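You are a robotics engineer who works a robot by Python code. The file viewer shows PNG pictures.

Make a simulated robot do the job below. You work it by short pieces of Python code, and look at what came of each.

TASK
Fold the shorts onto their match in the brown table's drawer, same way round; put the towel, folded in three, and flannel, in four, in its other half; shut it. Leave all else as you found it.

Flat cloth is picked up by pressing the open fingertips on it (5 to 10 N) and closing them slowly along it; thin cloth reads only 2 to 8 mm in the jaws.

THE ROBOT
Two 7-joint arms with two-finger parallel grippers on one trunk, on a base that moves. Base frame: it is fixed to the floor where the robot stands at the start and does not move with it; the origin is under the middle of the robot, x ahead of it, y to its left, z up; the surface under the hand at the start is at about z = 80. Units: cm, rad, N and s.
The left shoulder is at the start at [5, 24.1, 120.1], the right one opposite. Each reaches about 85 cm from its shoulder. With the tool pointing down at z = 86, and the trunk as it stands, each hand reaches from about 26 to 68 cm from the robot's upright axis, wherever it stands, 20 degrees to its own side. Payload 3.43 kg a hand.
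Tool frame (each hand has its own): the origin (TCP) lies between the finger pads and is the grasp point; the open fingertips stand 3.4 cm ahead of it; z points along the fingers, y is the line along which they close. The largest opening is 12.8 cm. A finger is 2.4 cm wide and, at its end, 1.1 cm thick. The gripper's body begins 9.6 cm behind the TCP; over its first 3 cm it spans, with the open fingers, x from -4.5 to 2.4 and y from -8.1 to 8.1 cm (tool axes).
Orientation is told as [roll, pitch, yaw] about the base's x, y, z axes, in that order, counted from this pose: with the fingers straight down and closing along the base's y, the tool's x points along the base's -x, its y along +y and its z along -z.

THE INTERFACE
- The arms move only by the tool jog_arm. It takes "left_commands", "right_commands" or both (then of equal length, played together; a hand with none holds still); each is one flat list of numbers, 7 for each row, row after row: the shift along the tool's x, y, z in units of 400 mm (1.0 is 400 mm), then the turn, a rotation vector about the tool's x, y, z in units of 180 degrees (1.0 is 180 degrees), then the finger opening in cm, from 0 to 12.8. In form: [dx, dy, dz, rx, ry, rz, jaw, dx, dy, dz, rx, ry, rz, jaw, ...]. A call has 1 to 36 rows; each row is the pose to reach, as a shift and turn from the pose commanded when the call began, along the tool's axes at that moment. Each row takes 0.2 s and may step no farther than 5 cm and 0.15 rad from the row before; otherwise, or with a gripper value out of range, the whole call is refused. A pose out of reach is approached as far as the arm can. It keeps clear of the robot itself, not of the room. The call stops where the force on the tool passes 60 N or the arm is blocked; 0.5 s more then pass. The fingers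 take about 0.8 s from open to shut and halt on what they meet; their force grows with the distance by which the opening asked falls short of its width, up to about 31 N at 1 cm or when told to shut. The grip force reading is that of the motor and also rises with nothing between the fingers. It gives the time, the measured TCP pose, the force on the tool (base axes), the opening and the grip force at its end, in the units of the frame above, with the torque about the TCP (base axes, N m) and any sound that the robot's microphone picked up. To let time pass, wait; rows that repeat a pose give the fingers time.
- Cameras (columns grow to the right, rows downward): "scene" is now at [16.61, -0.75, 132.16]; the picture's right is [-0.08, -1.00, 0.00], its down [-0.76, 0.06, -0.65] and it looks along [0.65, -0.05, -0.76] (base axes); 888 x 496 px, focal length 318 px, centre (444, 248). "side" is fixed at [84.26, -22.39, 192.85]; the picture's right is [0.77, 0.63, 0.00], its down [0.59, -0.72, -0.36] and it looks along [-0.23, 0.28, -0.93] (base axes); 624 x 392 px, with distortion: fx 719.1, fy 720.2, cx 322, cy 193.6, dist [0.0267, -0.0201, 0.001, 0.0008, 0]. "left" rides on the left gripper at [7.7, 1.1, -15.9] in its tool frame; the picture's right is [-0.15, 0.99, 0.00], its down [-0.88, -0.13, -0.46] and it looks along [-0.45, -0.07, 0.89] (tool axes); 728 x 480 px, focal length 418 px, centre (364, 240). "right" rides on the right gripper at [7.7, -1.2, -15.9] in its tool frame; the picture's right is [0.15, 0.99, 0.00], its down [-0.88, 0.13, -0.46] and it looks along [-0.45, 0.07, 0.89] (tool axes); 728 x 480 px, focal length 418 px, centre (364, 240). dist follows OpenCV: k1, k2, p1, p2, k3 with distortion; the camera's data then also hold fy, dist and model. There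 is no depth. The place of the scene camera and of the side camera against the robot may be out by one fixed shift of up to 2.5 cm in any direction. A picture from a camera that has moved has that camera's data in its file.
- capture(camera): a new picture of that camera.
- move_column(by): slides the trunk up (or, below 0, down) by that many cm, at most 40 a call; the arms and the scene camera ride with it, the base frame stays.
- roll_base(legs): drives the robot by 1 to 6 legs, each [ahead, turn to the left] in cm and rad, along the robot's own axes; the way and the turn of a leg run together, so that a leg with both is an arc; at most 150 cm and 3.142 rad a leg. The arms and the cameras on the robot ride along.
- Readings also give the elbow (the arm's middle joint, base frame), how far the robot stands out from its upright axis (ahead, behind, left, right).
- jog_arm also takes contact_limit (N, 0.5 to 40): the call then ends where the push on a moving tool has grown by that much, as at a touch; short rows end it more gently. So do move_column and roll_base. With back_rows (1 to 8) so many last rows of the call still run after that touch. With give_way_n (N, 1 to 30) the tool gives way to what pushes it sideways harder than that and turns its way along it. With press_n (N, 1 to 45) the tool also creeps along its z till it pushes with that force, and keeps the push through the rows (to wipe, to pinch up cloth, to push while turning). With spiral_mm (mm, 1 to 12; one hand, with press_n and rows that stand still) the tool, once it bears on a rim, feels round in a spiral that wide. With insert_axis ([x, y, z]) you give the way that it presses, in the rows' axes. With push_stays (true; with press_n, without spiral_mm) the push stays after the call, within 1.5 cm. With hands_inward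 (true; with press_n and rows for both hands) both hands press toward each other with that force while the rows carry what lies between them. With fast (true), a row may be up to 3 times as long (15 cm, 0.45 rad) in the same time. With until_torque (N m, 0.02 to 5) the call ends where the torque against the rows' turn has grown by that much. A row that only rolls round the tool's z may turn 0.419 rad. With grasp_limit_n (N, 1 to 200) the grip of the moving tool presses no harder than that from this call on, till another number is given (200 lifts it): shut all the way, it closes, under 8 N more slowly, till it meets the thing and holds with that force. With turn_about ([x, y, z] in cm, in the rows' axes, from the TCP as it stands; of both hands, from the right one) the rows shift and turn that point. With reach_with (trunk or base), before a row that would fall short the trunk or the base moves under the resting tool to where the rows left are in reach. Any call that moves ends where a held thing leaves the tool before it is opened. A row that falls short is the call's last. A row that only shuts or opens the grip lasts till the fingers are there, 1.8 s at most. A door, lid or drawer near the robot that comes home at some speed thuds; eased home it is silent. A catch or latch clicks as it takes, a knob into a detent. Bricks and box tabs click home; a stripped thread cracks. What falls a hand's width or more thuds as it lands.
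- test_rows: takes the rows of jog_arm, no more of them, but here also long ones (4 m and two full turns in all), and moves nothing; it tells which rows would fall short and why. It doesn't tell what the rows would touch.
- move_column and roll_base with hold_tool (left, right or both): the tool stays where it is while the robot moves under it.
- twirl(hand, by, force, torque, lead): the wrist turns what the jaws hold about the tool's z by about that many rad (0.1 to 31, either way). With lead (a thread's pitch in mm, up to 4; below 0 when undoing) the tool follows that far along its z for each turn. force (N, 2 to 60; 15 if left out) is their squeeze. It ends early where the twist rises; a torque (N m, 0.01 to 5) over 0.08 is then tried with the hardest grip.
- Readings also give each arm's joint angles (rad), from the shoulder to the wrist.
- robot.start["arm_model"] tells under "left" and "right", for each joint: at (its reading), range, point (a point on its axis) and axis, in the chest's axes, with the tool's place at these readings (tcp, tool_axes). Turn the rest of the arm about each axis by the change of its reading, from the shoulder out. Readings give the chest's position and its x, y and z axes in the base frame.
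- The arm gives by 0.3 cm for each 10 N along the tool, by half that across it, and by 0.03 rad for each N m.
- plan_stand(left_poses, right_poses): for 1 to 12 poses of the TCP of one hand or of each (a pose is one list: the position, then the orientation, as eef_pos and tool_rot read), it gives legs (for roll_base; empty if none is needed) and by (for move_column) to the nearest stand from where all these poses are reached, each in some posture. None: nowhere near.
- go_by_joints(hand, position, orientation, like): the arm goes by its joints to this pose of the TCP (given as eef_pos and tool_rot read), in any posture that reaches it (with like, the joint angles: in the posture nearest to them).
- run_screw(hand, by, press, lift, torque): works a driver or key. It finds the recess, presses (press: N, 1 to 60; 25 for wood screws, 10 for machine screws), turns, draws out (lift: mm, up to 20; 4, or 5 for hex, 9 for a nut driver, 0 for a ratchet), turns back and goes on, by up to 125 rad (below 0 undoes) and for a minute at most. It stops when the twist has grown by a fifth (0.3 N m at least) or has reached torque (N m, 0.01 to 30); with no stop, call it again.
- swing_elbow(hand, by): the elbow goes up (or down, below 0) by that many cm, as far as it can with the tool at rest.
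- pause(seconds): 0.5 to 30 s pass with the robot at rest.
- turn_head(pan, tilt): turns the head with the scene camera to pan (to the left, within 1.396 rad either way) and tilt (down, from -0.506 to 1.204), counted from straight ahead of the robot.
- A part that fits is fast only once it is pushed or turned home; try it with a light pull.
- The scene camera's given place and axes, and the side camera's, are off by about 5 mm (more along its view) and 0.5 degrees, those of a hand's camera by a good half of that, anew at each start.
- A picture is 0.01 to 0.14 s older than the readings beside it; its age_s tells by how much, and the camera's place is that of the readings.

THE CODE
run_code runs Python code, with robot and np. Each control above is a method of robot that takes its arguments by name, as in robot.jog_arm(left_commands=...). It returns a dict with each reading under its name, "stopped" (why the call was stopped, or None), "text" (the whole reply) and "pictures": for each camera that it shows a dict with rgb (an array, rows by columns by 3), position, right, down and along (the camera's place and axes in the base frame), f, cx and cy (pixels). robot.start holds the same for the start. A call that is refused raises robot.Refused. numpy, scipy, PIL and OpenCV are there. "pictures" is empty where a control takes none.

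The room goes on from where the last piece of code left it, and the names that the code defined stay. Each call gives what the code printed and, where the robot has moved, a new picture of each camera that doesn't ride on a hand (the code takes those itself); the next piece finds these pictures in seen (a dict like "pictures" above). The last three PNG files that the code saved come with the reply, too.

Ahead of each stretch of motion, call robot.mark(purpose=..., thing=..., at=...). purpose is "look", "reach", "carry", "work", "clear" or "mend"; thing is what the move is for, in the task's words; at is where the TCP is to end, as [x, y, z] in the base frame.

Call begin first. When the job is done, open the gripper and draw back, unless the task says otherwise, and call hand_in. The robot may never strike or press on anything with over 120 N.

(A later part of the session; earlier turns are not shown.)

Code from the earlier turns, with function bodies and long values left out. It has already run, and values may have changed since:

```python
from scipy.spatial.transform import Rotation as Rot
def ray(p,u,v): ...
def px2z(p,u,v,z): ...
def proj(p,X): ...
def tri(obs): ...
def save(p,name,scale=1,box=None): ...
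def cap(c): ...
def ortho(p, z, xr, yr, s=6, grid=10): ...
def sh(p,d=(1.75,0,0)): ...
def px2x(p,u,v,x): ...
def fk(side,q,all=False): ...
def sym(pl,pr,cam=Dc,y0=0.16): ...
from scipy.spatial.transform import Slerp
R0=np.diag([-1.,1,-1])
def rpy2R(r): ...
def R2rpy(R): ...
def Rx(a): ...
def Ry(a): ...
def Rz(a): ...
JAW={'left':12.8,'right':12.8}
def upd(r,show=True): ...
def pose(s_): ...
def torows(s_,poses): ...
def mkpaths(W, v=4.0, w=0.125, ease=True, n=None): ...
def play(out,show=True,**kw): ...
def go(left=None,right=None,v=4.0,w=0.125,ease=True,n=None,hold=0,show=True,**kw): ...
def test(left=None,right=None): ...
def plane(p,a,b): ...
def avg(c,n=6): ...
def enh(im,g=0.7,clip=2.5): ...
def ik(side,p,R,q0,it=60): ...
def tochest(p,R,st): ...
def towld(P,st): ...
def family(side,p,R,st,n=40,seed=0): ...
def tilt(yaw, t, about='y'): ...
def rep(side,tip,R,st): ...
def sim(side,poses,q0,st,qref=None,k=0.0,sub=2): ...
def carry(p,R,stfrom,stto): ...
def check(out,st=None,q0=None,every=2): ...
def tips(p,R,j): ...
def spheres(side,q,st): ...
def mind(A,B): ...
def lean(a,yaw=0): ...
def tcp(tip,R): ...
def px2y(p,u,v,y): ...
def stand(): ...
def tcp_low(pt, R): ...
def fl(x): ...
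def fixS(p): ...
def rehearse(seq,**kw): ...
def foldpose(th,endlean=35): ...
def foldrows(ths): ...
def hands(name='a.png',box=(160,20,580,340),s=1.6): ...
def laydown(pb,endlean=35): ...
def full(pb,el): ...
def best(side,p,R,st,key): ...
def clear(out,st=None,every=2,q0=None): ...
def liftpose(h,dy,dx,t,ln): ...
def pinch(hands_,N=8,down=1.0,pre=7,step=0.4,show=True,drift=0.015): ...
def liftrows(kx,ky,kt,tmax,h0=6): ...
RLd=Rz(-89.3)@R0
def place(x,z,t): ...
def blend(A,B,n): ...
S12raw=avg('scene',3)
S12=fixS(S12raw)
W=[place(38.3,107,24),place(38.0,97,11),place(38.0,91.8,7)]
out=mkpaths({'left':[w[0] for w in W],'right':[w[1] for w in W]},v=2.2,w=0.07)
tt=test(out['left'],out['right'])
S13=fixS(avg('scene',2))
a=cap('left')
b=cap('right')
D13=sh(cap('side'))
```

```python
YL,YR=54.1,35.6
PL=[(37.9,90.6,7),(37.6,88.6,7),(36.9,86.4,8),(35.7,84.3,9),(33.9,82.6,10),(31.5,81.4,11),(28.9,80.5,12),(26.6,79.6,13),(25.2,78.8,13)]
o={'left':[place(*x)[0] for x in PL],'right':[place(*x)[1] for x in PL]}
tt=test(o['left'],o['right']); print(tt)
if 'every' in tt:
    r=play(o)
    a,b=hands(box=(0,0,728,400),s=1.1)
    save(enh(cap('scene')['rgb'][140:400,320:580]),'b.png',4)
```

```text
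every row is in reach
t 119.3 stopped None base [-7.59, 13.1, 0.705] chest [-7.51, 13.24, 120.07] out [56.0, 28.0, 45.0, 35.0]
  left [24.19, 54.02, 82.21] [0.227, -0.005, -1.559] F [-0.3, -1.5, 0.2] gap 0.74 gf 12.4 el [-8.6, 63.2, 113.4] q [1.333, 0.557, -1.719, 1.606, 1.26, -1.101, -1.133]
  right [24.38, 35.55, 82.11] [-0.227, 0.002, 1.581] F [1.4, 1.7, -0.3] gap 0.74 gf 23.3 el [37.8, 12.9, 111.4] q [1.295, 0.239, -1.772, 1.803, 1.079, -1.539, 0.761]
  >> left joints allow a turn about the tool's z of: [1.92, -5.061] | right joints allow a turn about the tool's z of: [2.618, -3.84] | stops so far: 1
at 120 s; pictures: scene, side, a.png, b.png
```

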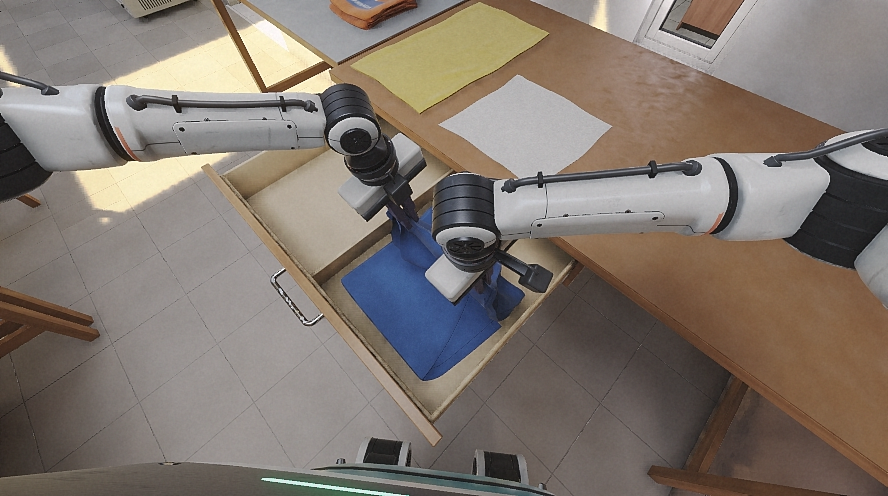

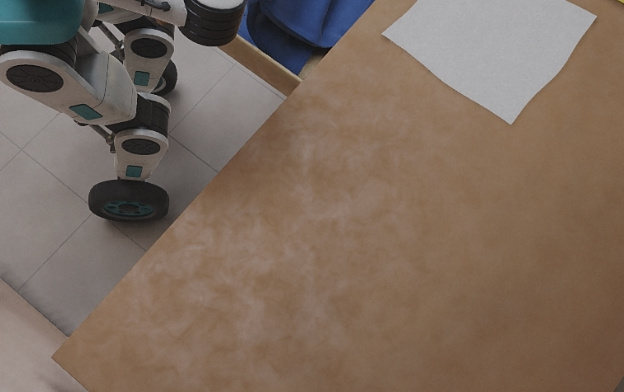

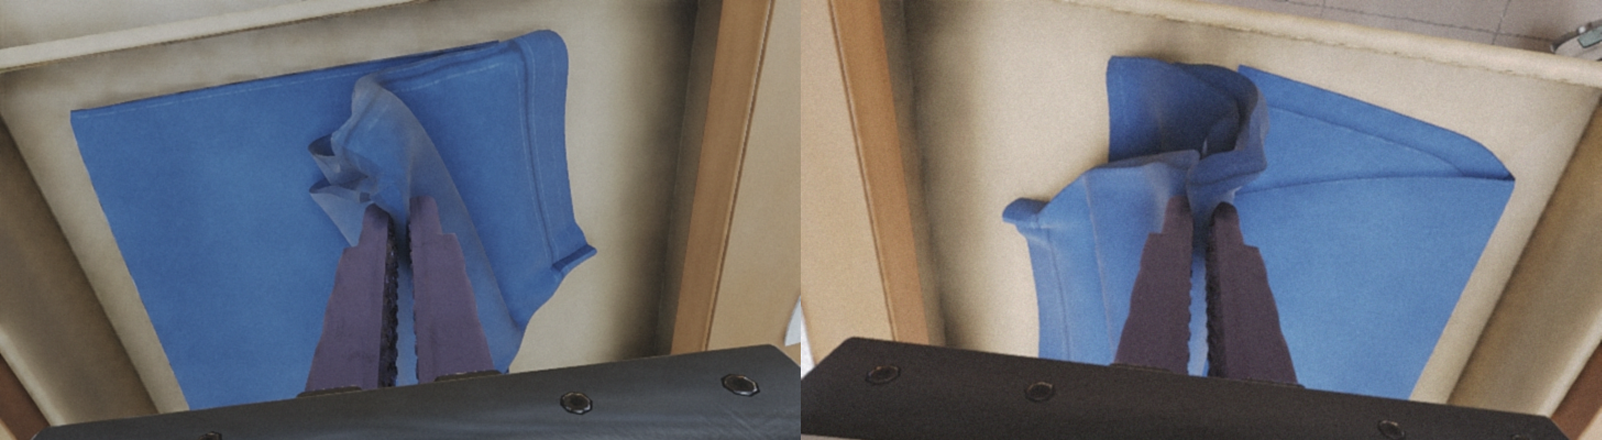

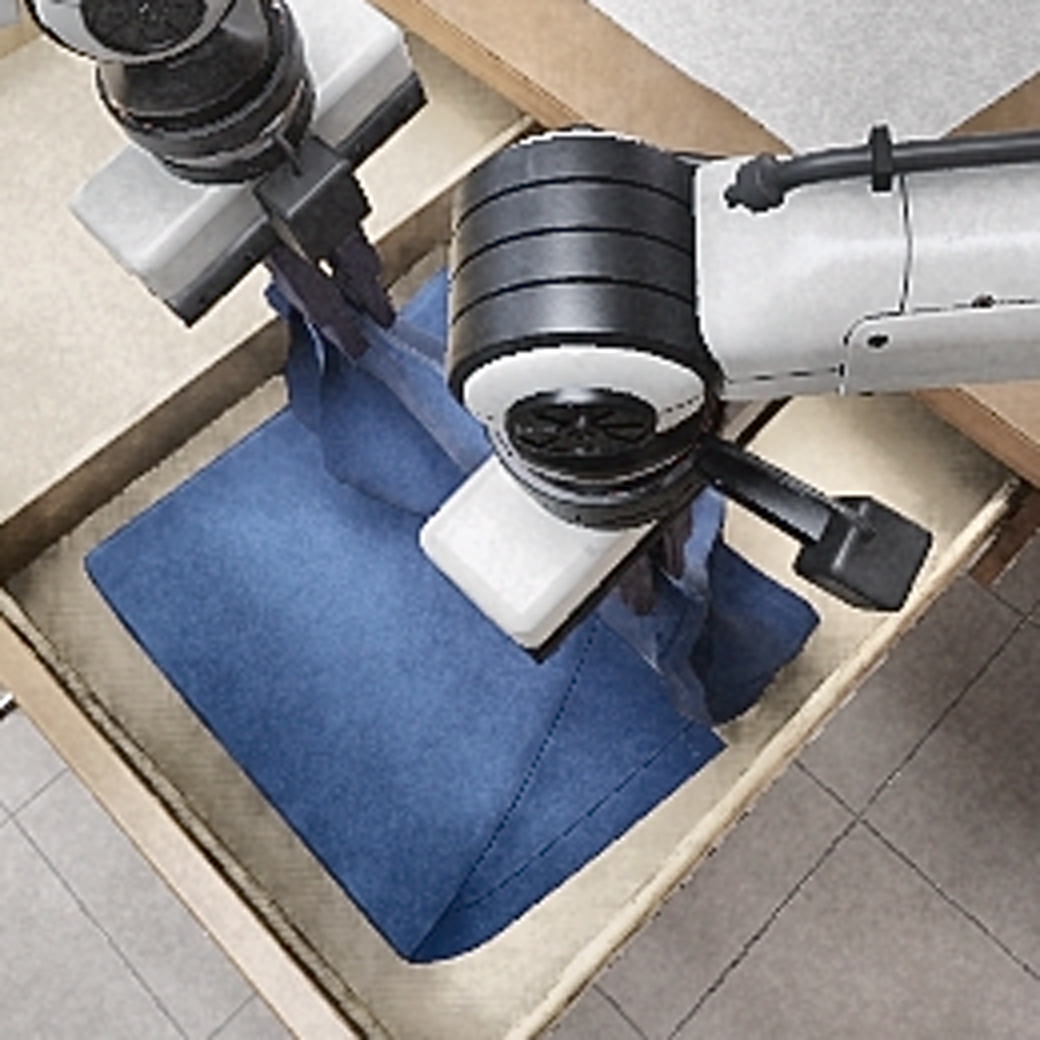

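```python
PL=[(24.2,78.1,13),(22.4,76.8,13),(20.2,75.1,13),(18,73.4,12),(15.9,71.8,11),(14.1,70.4,10),(12.8,69.3,9),(12.2,68.8,9)]
o={'left':[place(*x)[0] for x in PL],'right':[place(*x)[1] for x in PL]}
tt=test(o['left'],o['right']); print(tt)
if 'every' in tt:
    r=play(o)
    a,b=hands(box=(0,0,728,400),s=1.1)
    save(np.hstack([enh(ortho(a,67.3,(0,45),(25,66),14,5)),enh(ortho(b,67.3,(0,45),(25,66),14,5))]),'o1.png')
```

```text
every row is in reach
t 121.8 stopped None base [-7.59, 13.1, 0.705] chest [-7.52, 13.22, 120.05] out [47.0, 28.0, 52.0, 30.0]
  left [11.57, 54.11, 72.27] [0.166, -0.002, -1.559] F [2.1, -0.6, 2.5] gap 0.78 gf 12.5 el [-16.8, 64.1, 109.9] q [1.138, 0.792, -1.84, 1.794, 1.012, -0.956, -1.058]
  right [11.75, 35.63, 72.25] [-0.161, 0.0, 1.583] F [1.7, 2.3, 2.6] gap 0.74 gf 24.0 el [30.3, 17.2, 103.9] q [1.044, -0.026, -1.902, 1.62, 0.915, -1.454, 0.944]
  >> left joints allow a turn about the tool's z of: [2.269, -5.061] | right joints allow a turn about the tool's z of: [2.618, -4.189] | stops so far: 1
at 122 s; pictures: scene, side, a.png, o1.png
```

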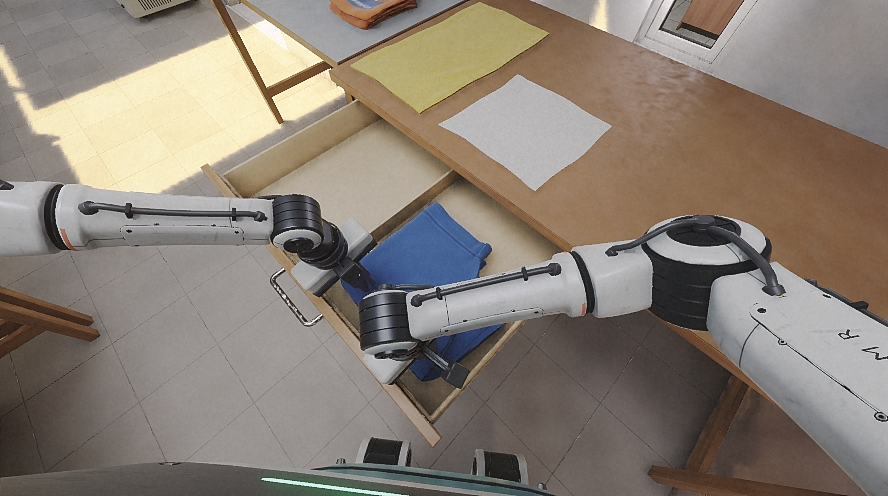

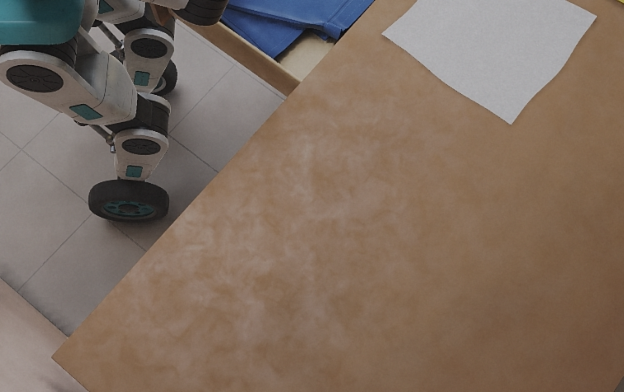

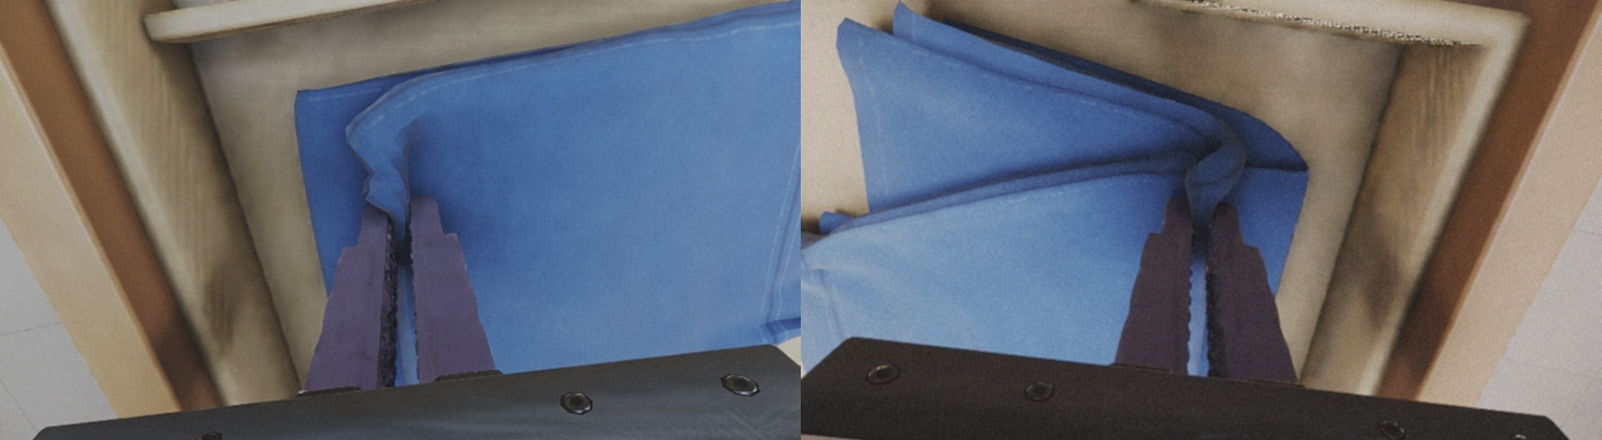

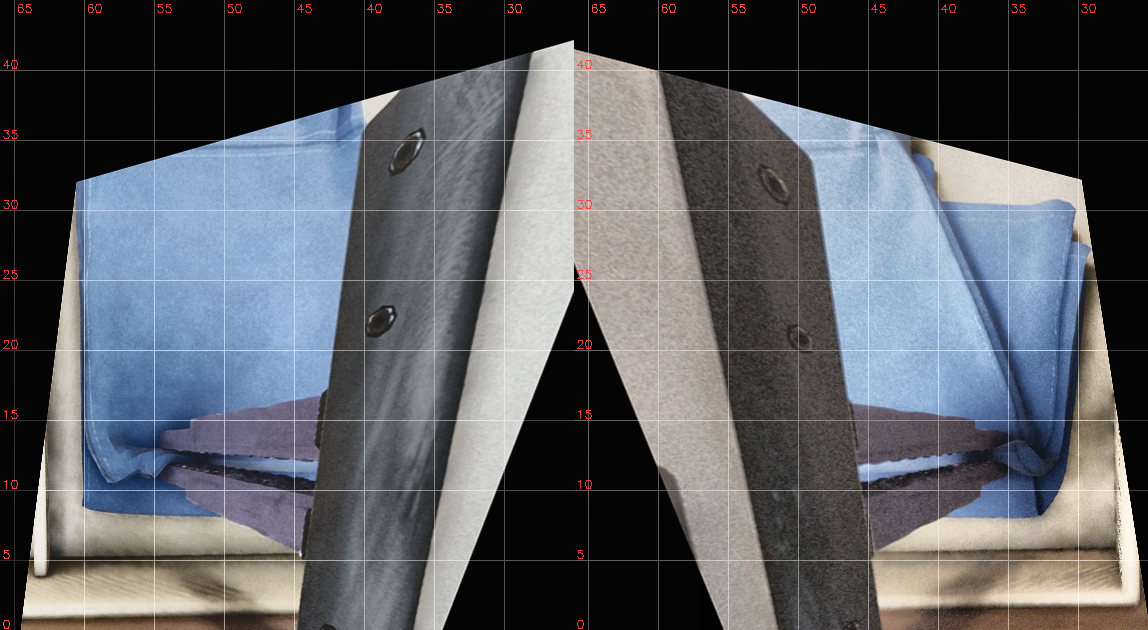

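```python
def placej(x,z,t,j):
    (a,Ra,_),(b,Rb,_)=place(x,z,t); return (a,Ra,j),(b,Rb,j)
PL=[(11.6,68.9,8,0),(10.9,68.9,7,0),(10.6,68.9,6,0)]
o={'left':[placej(*x)[0] for x in PL],'right':[placej(*x)[1] for x in PL]}
r=play(o,show=False)
PL=[(10.6,68.9,6,2.4),(10.3,69.3,5,2.4),(9.9,70.1,4,2.4),(9.7,71.5,4,2.4),(9.9,74,4,2.6),(10.5,77.5,4,2.8),(11.5,81,4,3),(12.3,83.5,4,3),(12.6,84.5,4,3)]
o={'left':[placej(*x)[0] for x in PL],'right':[placej(*x)[1] for x in PL]}
tt=test(o['left'],o['right']); print(tt)
if 'every' in tt:
    robot.mark(purpose="clear",thing="the shorts",at=fl(o['left'][-1][0]))
    r=play(o)
    a,b=hands(box=(0,0,728,400),s=1.1)
    save(np.hstack([enh(ortho(a,67.5,(0,45),(25,66),14,5)),enh(ortho(b,67.5,(0,45),(25,66),14,5))]),'o1.png')
```

```text
every row is in reach
t 125.5 stopped None base [-7.6, 13.1, 0.705] chest [-7.52, 13.25, 120.07] out [49.0, 28.0, 52.0, 30.0]
  left [12.13, 54.06, 87.8] [0.061, 0.002, -1.559] F [0.4, 1.9, -0.5] gap 2.96 gf 0.0 el [-16.4, 65.7, 117.2] q [1.457, 0.833, -1.726, 1.988, 1.372, -1.332, -1.079]
  right [12.49, 35.61, 87.76] [-0.061, 0.0, 1.58] F [0.4, -0.8, 0.1] gap 2.96 gf 0.0 el [34.6, 16.9, 110.5] q [1.26, 0.075, -1.607, 1.909, 1.223, -1.669, 0.953]
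  >> left joints allow a turn about the tool's z of: [1.92, -4.189] | right joints allow a turn about the tool's z of: [2.094, -4.014] | stops so far: 1
at 125 s; pictures: scene, side, a.png, o1.png
```

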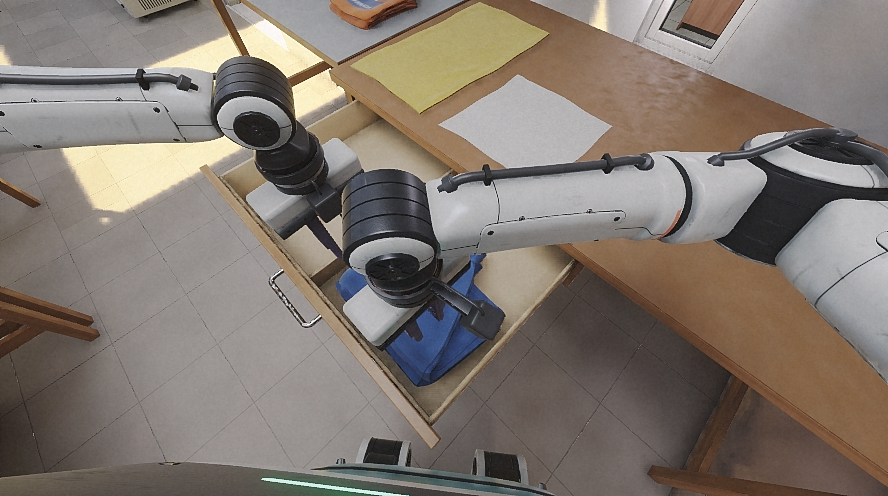

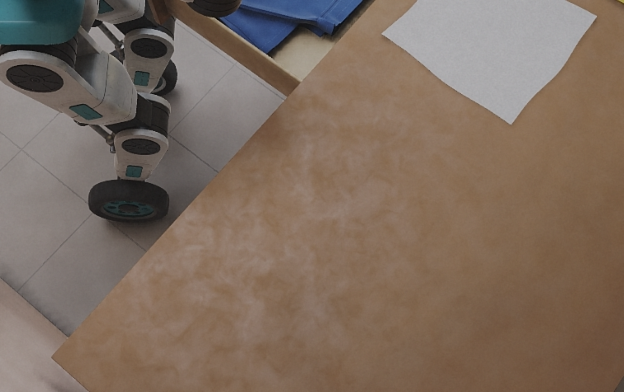

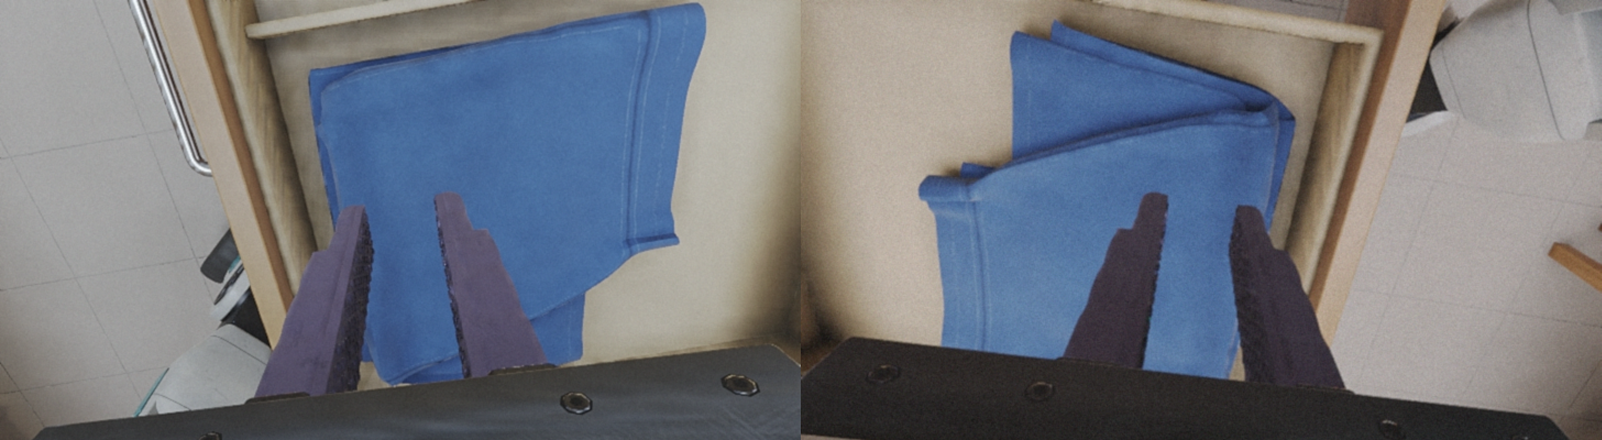

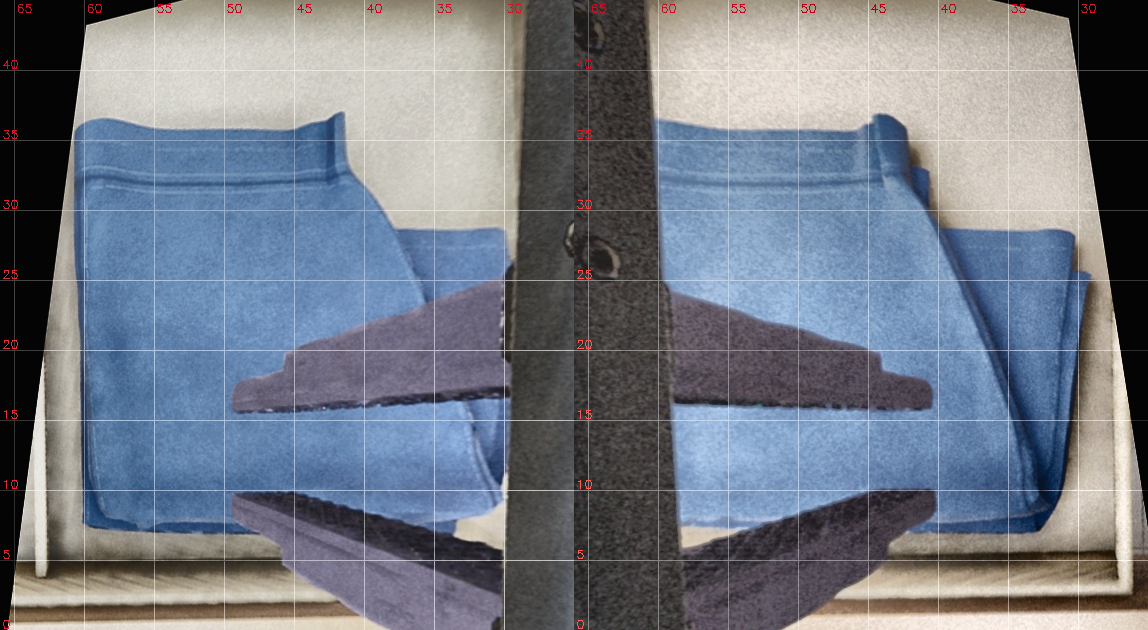

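```python
a=avg('left',2)
print('panel outer top',[px2z(a,u/1.1,v/1.1,77.1) for u,v in[(153,10),(262,350)]],'bar',px2z(a,160/1.1,90/1.1,69.6))
def pushpose(x,z,t,y=58.5):
    R1=Ry(-t)@RLd; return (tcp([x,y,z],R1),R1,0.5)
stN=stand()
rdyR=carry([57,-11.5,96],Rz(90)@R0,(0,0,0,120.1),stN); print(rdyR[0])
b,Rb=pose('right'); sl=Slerp([0,1],Rot.from_matrix([Rb,rdyR[1]]))
WL=[pushpose(2.5,84,8,57),pushpose(-2.3,79.5,15),pushpose(-1.8,75,20)]
WR=[(b+(rdyR[0]-b)*f+[0,0,2*np.sin(np.pi*f)],sl(f).as_matrix(),3+1.5*f) for f in(0.45,0.8,1)]
out=mkpaths({'left':WL,'right':WR},v=3.5); qe=clear(out,every=3)
xs=np.interp(np.arange(1,17),[0,2,4,13,16],[-1.8,0.6,4,31,35.0])
o2={'left':[pushpose(x,75,np.interp(x,[0,35],[20,40])) for x in xs]}
qe2=clear(o2,every=3,q0=qe); print(qe,qe2)
print(test(out['left']+o2['left'],out['right']+[out['right'][-1]]*16))
```

```text
panel outer top [array([ 1.85, 64.24, 77.1 ]), array([ 1.62, 43.24, 77.1 ])] bar [-2.36 60.31 69.6 ]
[43.34 41.43 95.97]
0 L [11.04 54.38 87.8 ] el [-17.74  65.76 117.31] e0.0 | R [13.75 35.85 88.43] el [ 35.35  16.44 111.08] e0.0 gap 7.7 wall -7.9
3 L [ 4.01 56.43 87.54] el [-26.87  64.91 117.85] e0.0 | R [23.14 37.62 92.47] el [ 38.89  12.53 114.58] e0.0 gap 13.3 wall -7.9
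6 L [-2.17 58.21 84.94] el [-35.31  61.46 118.43] e0.0 | R [33.31 39.54 94.96] el [ 40.28  10.34 116.73] e0.0 gap 26.7 wall -7.9
9 L [-3.04 58.5  78.91] el [-35.89  61.04 117.64] e0.0 | R [42.5  41.27 95.94] el [ 39.95  11.34 117.93] e0.0 gap 36.2 wall -7.9
10 L [-2.96 58.5  78.19] el [-35.66  61.16 117.43] e0.0 | R [43.34 41.43 95.97] el [ 39.83  11.61 118.03] e0.0 gap 36.2 wall -7.9
0 L [-1.76 58.5  78.19] el [-34.66  61.72 117.05] e0.0 | R  el [ 39.83  11.61 118.03] e0.0 gap 36.2 wall -7.9
3 L [ 2.71 58.5  78.15] el [-31.38  63.18 115.81] e0.0 | R  el [ 39.83  11.61 118.03] e0.0 gap 35.4 wall -7.9
6 L [11.43 58.5  78.02] el [-24.99  64.7  113.56] e0.0 | R  el [ 39.83  11.61 118.03] e0.0 gap 29.6 wall -7.9
9 L [20.17 58.5  77.87] el [-18.57  64.7  111.48] e0.0 | R  el [ 39.83  11.61 118.03] e0.0 gap 23.7 wall -7.9
12 L [28.92 58.5  77.69] el [-12.05  63.22 109.7 ] e0.0 | R  el [ 39.83  11.61 118.03] e0.0 gap 17.9 wall -7.9
15 L [32.81 58.5  77.6 ] el [ -9.06  62.03 109.06] e0.0 | R  el [ 39.83  11.61 118.03] e0.0 gap 15.7 wall -7.9
{'left': array([ 1.19,  1.46, -1.95,  2.18,  0.94, -0.66, -1.31]), 'right': array([ 1.49,  0.32, -1.45,  1.14,  1.46, -1.63, -0.76])} {'left': array([ 1.18,  0.53, -1.76,  1.35,  1.  , -0.46, -1.13]), 'right': array([ 1.49,  0.32, -1.45,  1.14,  1.46, -1.63, -0.76])}
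every row is in reach
at 125 s; pictures: scene, side
```

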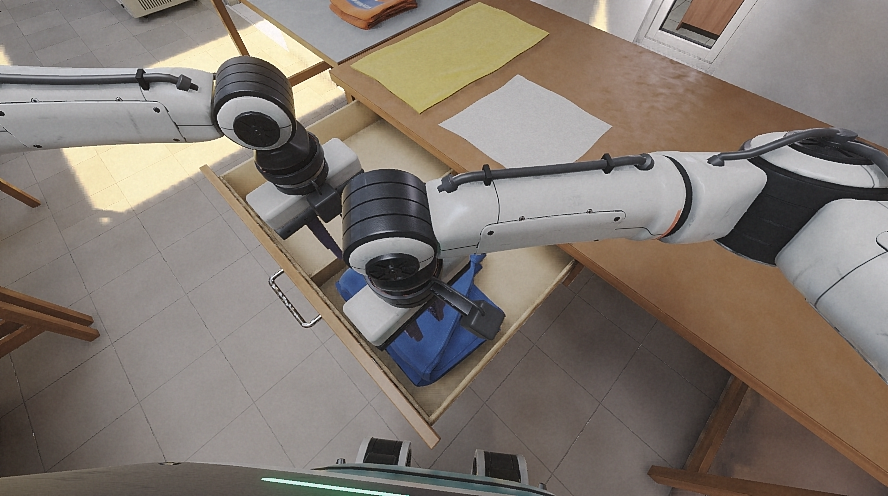

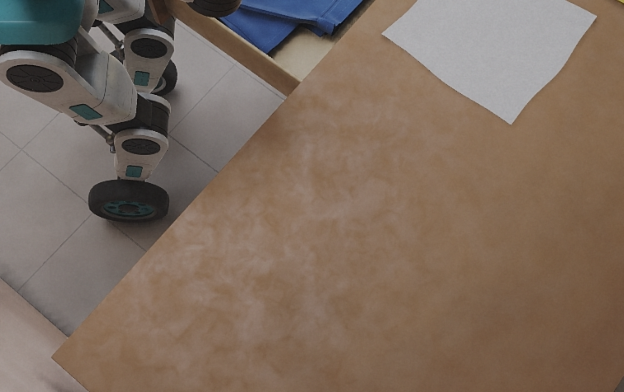

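```python
WL=[pushpose(2.5,84,8,57),pushpose(-2.3,79.5,15),pushpose(-1.6,74.4,20)]
out=mkpaths({'left':WL,'right':WR},v=3.5)
robot.mark(purpose="reach",thing="the drawer",at=fl(WL[-1][0]))
r=play(out,show=False)
xs=np.interp(np.arange(1,17),[0,2,4,12,14,16],[-1.6,0.4,3.6,26.5,30,31.3])
o2={'left':[pushpose(x,74.4,np.interp(x,[0,35],[20,38]),58.5+0.0125*x) for x in xs]}
robot.mark(purpose="work",thing="the drawer",at=fl(o2['left'][-1][0]))
r=play(o2)
```

```text
t 131.8 stopped None base [-7.59, 13.1, 0.705] chest [-7.52, 13.25, 120.08] out [64.0, 28.0, 47.0, 38.0]
  left [29.3, 59.0, 77.0] [0.621, -0.009, -1.555] F [-3.4, 1.0, -1.1] gap 0.44 gf 0.0 el [-11.0, 62.9, 109.6] q [1.182, 0.607, -1.766, 1.433, 1.028, -0.531, -1.148]
  right [43.26, 41.49, 95.98] [0.0, 0.007, 2.276] F [0.0, -0.6, -0.9] gap 4.44 gf 0.1 el [39.7, 11.8, 118.1] q [1.496, 0.309, -1.452, 1.134, 1.461, -1.632, -0.754]
  >> left joints allow a turn about the tool's z of: [3.142, -5.236] | stops so far: 1
at 132 s; pictures: scene, side
```

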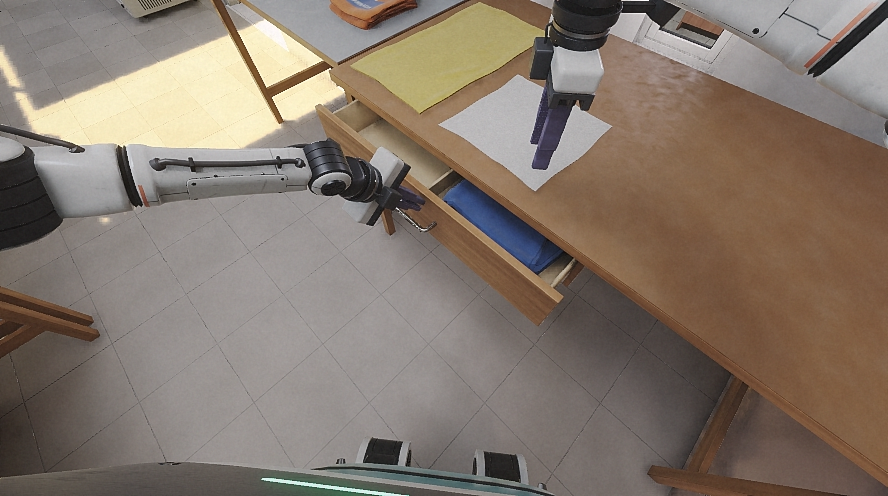

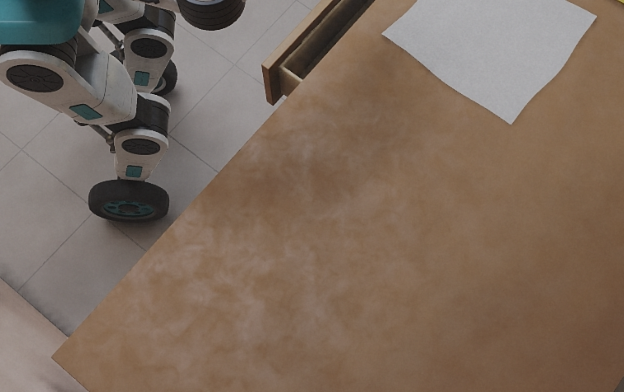

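```python
from scipy.optimize import least_squares
def roll_sim(x,y,h,legs,tr=None):
    for a_,t_ in legs:
        for k in range(40):
            x+=a_/40*np.cos(h+t_/80); y+=a_/40*np.sin(h+t_/80); h+=t_/40
            if tr is not None: tr.append((x,y,h))
    return np.array([x,y,h])
def solve_legs(goal,mk,x0):
    s_=stand(); st_=(s_[0],s_[1],np.radians(s_[2]))
    sol=least_squares(lambda v:(roll_sim(*st_,mk(v))-goal)*[1,1,30],x0); legs=mk(sol.x); tr=[]; roll_sim(*st_,legs,tr)
    tr=np.array(tr); cx=np.maximum(tr[:,0]+7*np.cos(tr[:,2])+19.5*np.sin(tr[:,2]),tr[:,0]+7*np.cos(tr[:,2])-19.5*np.sin(tr[:,2]))
    print('legs',np.array(legs),'res',sol.cost,'front-most hip x',cx.max(),'x range',tr[:,0].min(),tr[:,0].max())
    return [[float(a_),float(t_)] for a_,t_ in legs]
rdyL=carry([57,11.5,96],Rz(-90)@R0,(0,0,0,120.1),stand())
a,Ra=pose('left')
robot.mark(purpose="reach",thing="the flannel",at=[74,66.5,84])
r=go(left=[(a+[-2.5,0,3.5],Ry(6)@Ra,1.5),(rdyL[0],rdyL[1],4.5)],show=False)
legs=solve_legs(np.array([13.6,55.0,0.012]),lambda v:[[8,v[0]],[v[1],0],[18*abs(v[2]),v[2]]],[0.8,15,-1.5])
r=upd(robot.roll_base(legs=legs))
```

```text
legs [[ 8.    0.86]
 [16.8   0.  ]
 [27.99 -1.55]] res 3.7746303387457866e-28 front-most hip x 20.974606112478206 x range -7.369082639472191 13.599999999999993
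t 141.9 stopped None base [12.99, 54.75, 0.018] chest [13.07, 54.47, 119.78] out [64.0, 28.0, 39.0, 38.0]
  left [69.82, 66.84, 96.01] [0.007, 0.0, -1.562] F [0.8, 0.0, 0.8] gap 4.4 gf 0.1 el [47.6, 87.2, 121.2] q [1.627, 0.33, -1.677, 1.161, 1.649, -1.506, -0.75]
  right [70.24, 43.93, 95.97] [0.004, 0.0, 1.587] F [0.6, -0.3, 0.5] gap 4.44 gf 0.0 el [48.6, 23.3, 117.8] q [1.497, 0.309, -1.443, 1.129, 1.464, -1.639, -0.761]
  >> stops so far: 1 | cut short: leg 3
at 142 s; pictures: scene, side
```

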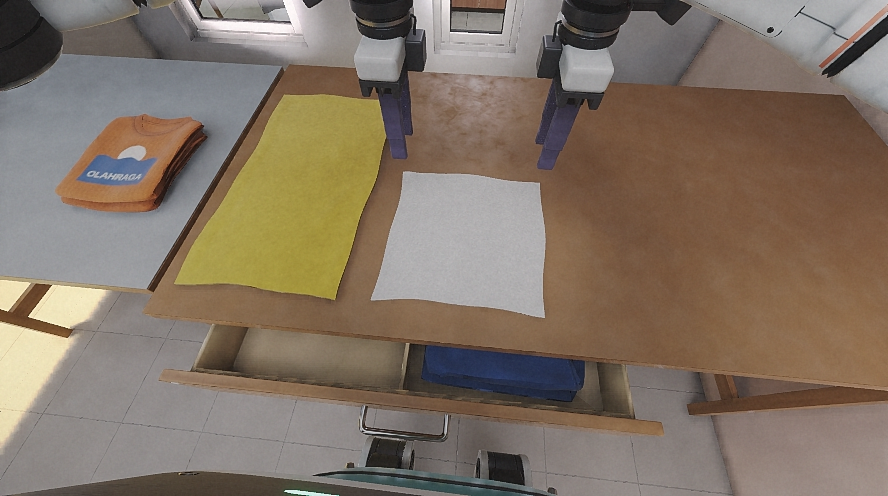

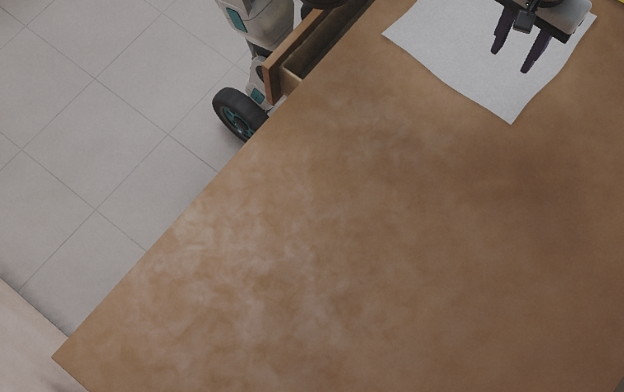

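```python
a=avg('left',2); b=avg('right',2); S14=fixS(avg('scene',2))
save(np.hstack([ortho(a,80.2,(42,82),(36,74),14,2),ortho(b,80.2,(42,82),(36,74),14,2)]),'o1.png')
save(ortho(S14,80.2,(38,105),(35,110),12,5),'o2.png')
```

```text
at 142 s; pictures: o1.png, o2.png
```

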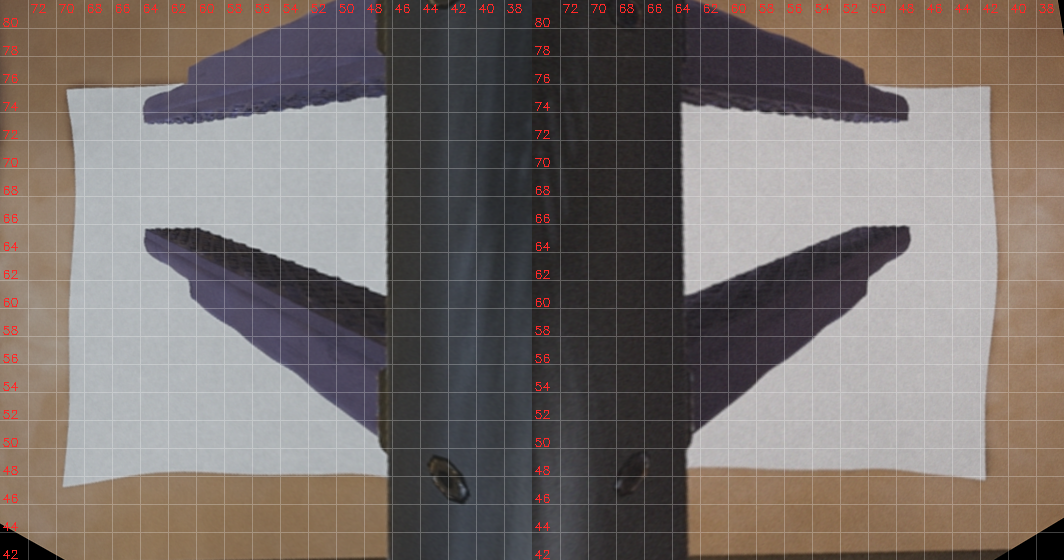

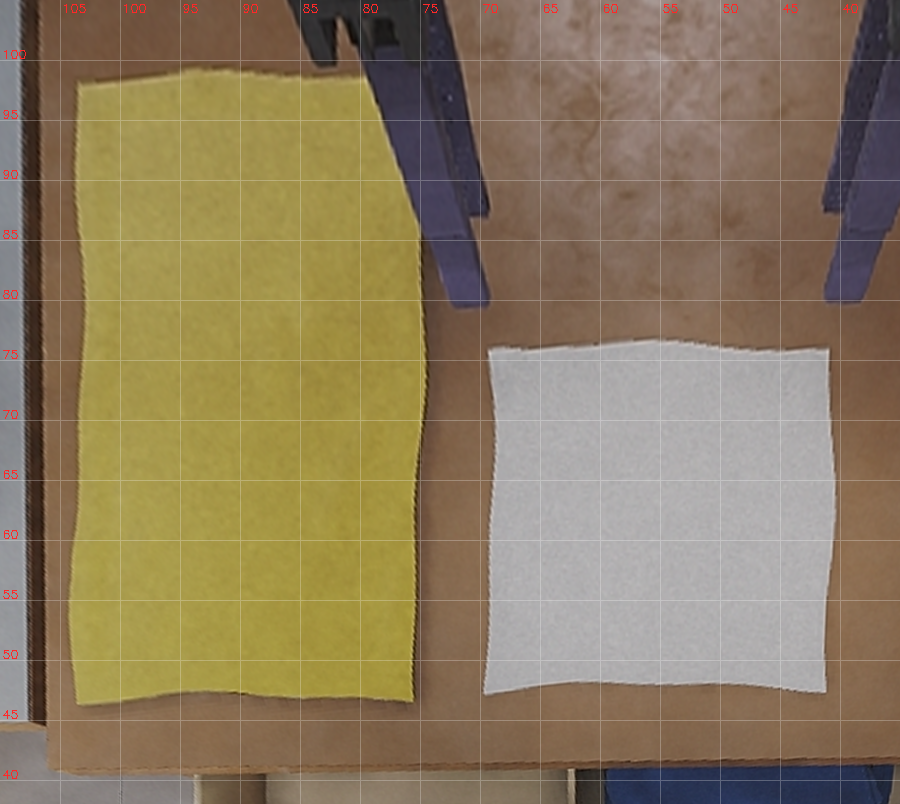

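```python
RLf=Rz(-89.6)@R0; RRf=Rz(90.4)@R0
def pinch(hands_,N=7,down=0.9,pre=7,step=0.6,show=True,last=0.9):
    jm=max(JAW[h] for h in hands_); n=int(np.ceil((jm-last)/step)); o={}
    for h in hands_:
        p_,R__=pose(h); j=JAW[h]; d=np.array([0,0,-down])
        o[h]=[(p_+d*min(1,(k+1)/2),R__,j) for k in range(pre)]+[(p_+d,R__,j+(last-j)*(k+1)/n) for k in range(n)]+[(p_+d,R__,0)]*3
    return play(o,show,press_n=N)
tl=np.array([73.3,67.0,80.15]); tr=np.array([73.35,43.4,80.15])
WL=[(tcp(tl+[-0.4,0,5],RLf),RLf,4),(tcp(tl+[0,0,1.2],RLf),RLf,4)]; WR=[(tcp(tr+[-0.4,0,5],RRf),RRf,4),(tcp(tr+[0,0,1.2],RRf),RRf,4)]
tt=test(WL+[(tcp(tl,RLf),RLf,4)],WR+[(tcp(tr,RRf),RRf,4)]); print(tt)
if 'every' in tt:
    robot.mark(purpose="reach",thing="the flannel",at=fl(tcp(tl,RLf)))
    r=go(left=WL,right=WR,v=3.5)
    _=hands('b.png',box=(100,0,640,340),s=1.4)
    robot.mark(purpose="work",thing="the flannel",at=fl(tcp(tl,RLf)))
    r=pinch(['left','right'],7,down=0.8)
    _=hands(box=(100,0,640,340),s=1.4)
```

```text
every row is in reach
t 143.4 stopped None base [13.0, 54.75, 0.016] chest [13.1, 54.47, 119.78] out [67.0, 28.0, 34.0, 34.0]
  left [73.33, 67.01, 84.69] [0.002, 0.0, -1.564] F [1.1, 1.4, 1.2] gap 4.11 gf 0.0 el [48.2, 82.3, 114.6] q [1.412, 0.169, -1.688, 0.787, 1.559, -1.356, -0.948]
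  right [73.37, 43.4, 84.71] [-0.002, 0.0, 1.578] F [-0.7, -1.4, 2.2] gap 3.96 gf 0.0 el [48.4, 27.1, 112.5] q [1.326, 0.183, -1.475, 0.813, 1.361, -1.443, -0.932]
  >> left joints allow a turn about the tool's z of: [1.92, -3.84] | right joints allow a turn about the tool's z of: [4.014, -2.094] | stops so far: 1
t 154.3 stopped None base [13.0, 54.75, 0.016] chest [12.99, 54.46, 119.78] out [67.0, 28.0, 33.0, 34.0]
  left [73.33, 66.92, 83.53] [0.0, -0.002, -1.564] F [0.7, 0.5, 7.8] gap 0.26 gf 14.9 el [48.1, 81.7, 113.8] q [1.384, 0.152, -1.674, 0.747, 1.543, -1.346, -0.969]
  right [73.32, 43.45, 83.57] [-0.004, -0.005, 1.576] F [-0.3, -0.5, 5.7] gap 0.26 gf 16.8 el [48.3, 27.4, 111.9] q [1.304, 0.173, -1.468, 0.789, 1.347, -1.422, -0.944]
  >> left joints allow a turn about the tool's z of: [1.92, -3.84] | right joints allow a turn about the tool's z of: [4.014, -1.92] | stops so far: 1
at 154 s; pictures: scene, side, b.png, a.png
```

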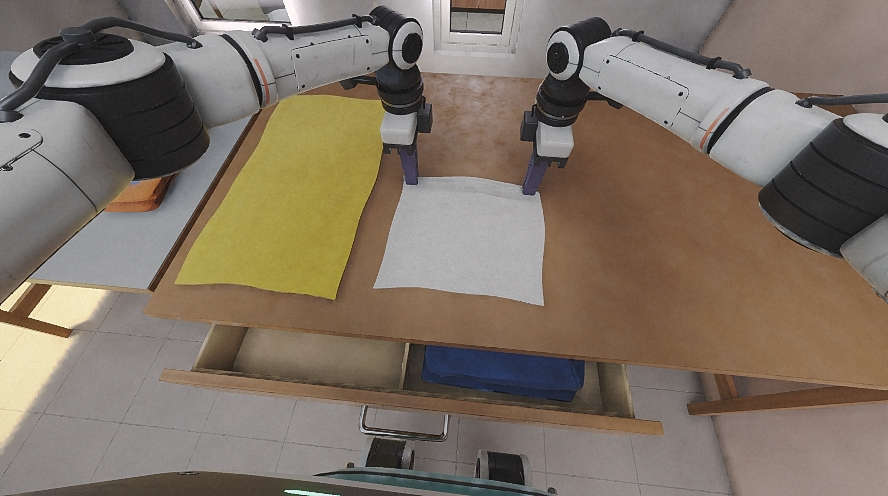

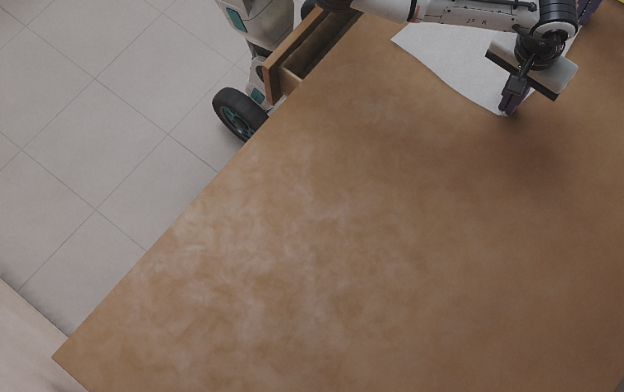

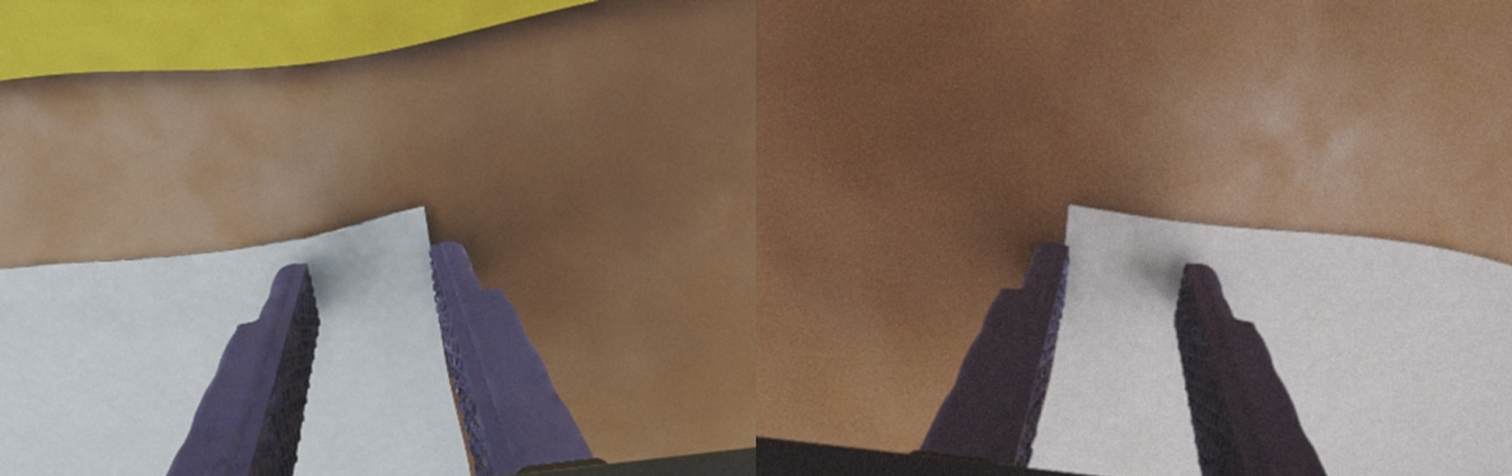

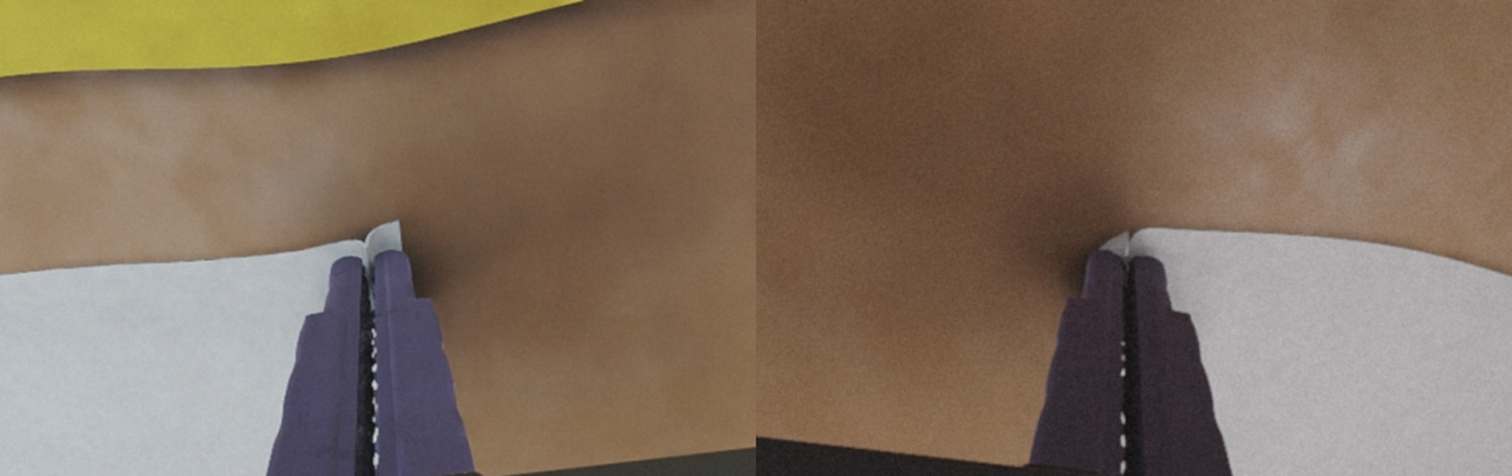

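```python
S15=fixS(cap('scene')); print([px2z(S15,u,v,80.2) for u,v in[(373,289),(543,305.5),(455,292)]])
a,Ra=pose('left'); b,Rb=pose('right'); yl=(a+Ra[:,2]*3.4)[1]; yr=(b+Rb[:,2]*3.4)[1]
def two(x,z,t,j,dyl=0,dyr=0,dxr=0.1):
    RL_=Ry(-t)@RLf; RR_=Ry(-t)@RRf
    return (tcp([x,yl+dyl,z],RL_),RL_,j),(tcp([x+dxr,yr+dyr,z],RR_),RR_,j)
def rows2(PL): 
    T_=[two(*x) for x in PL]; return {'left':[t[0] for t in T_],'right':[t[1] for t in T_]}
PL=[(73.3,80.6,0,0),(73.1,81.6,0,0),(72.5,83.2,1,0),(71.3,85.1,3,0),(69.5,86.9,6,0),(67.2,88.2,9,0),(64.6,88.8,12,0,.1,.1),(62,88.5,15,0,.1,.1),(59.6,87.4,18,0,.2,.2),(57.5,85.8,21,0,.2,.2),(55.9,84.1,23,0,.2,.2),(54.9,82.7,24,0,.25,.25),(54.4,81.8,24,0,.25,.25)]
o=rows2(PL); REL=[(54.2,81.6,22,2.0,.25,.25),(52.5,81.4,15,2.0,.25,.25),(50.5,81.2,8,2.0,.25,.25),(48.6,81.2,4,2.0,.25,.25),(48,83,3,2.0,.25,.25)]
o2=rows2(REL)
tt=test(o['left']+o2['left'],o['right']+o2['right']); print(tt)
if 'every' in tt:
    r=play(o); a,b=hands(box=(100,0,640,340),s=1.4)
    save(np.hstack([ortho(a,80.3,(42,70),(36,74),14,2),ortho(b,80.3,(42,70),(36,74),14,2)]),'o1.png')
```

```text
[array([49.07, 69.67, 80.2 ]), array([49.31, 41.32, 80.2 ]), array([50.07, 55.88, 80.2 ])]
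every row is in reach
t 157.4 stopped None base [13.0, 54.75, 0.016] chest [13.1, 54.47, 119.8] out [43.0, 28.0, 48.0, 47.0]
  left [52.96, 67.22, 84.57] [0.419, 0.0, -1.562] F [0.8, 0.5, 0.5] gap 0.26 gf 15.1 el [43.0, 96.0, 114.6] q [1.395, 0.641, -1.906, 2.203, 0.756, -1.358, 0.166]
  right [53.13, 43.67, 84.65] [-0.41, 0.003, 1.578] F [0.9, 0.6, 1.0] gap 0.22 gf 15.9 el [42.6, 13.8, 109.5] q [1.171, 0.641, -1.663, 2.187, 0.705, -1.508, 0.042]
  >> left joints allow a turn about the tool's z of: [3.665, -4.189] | right joints allow a turn about the tool's z of: [4.014, -3.665] | stops so far: 1
at 157 s; pictures: scene, side, a.png, o1.png
```

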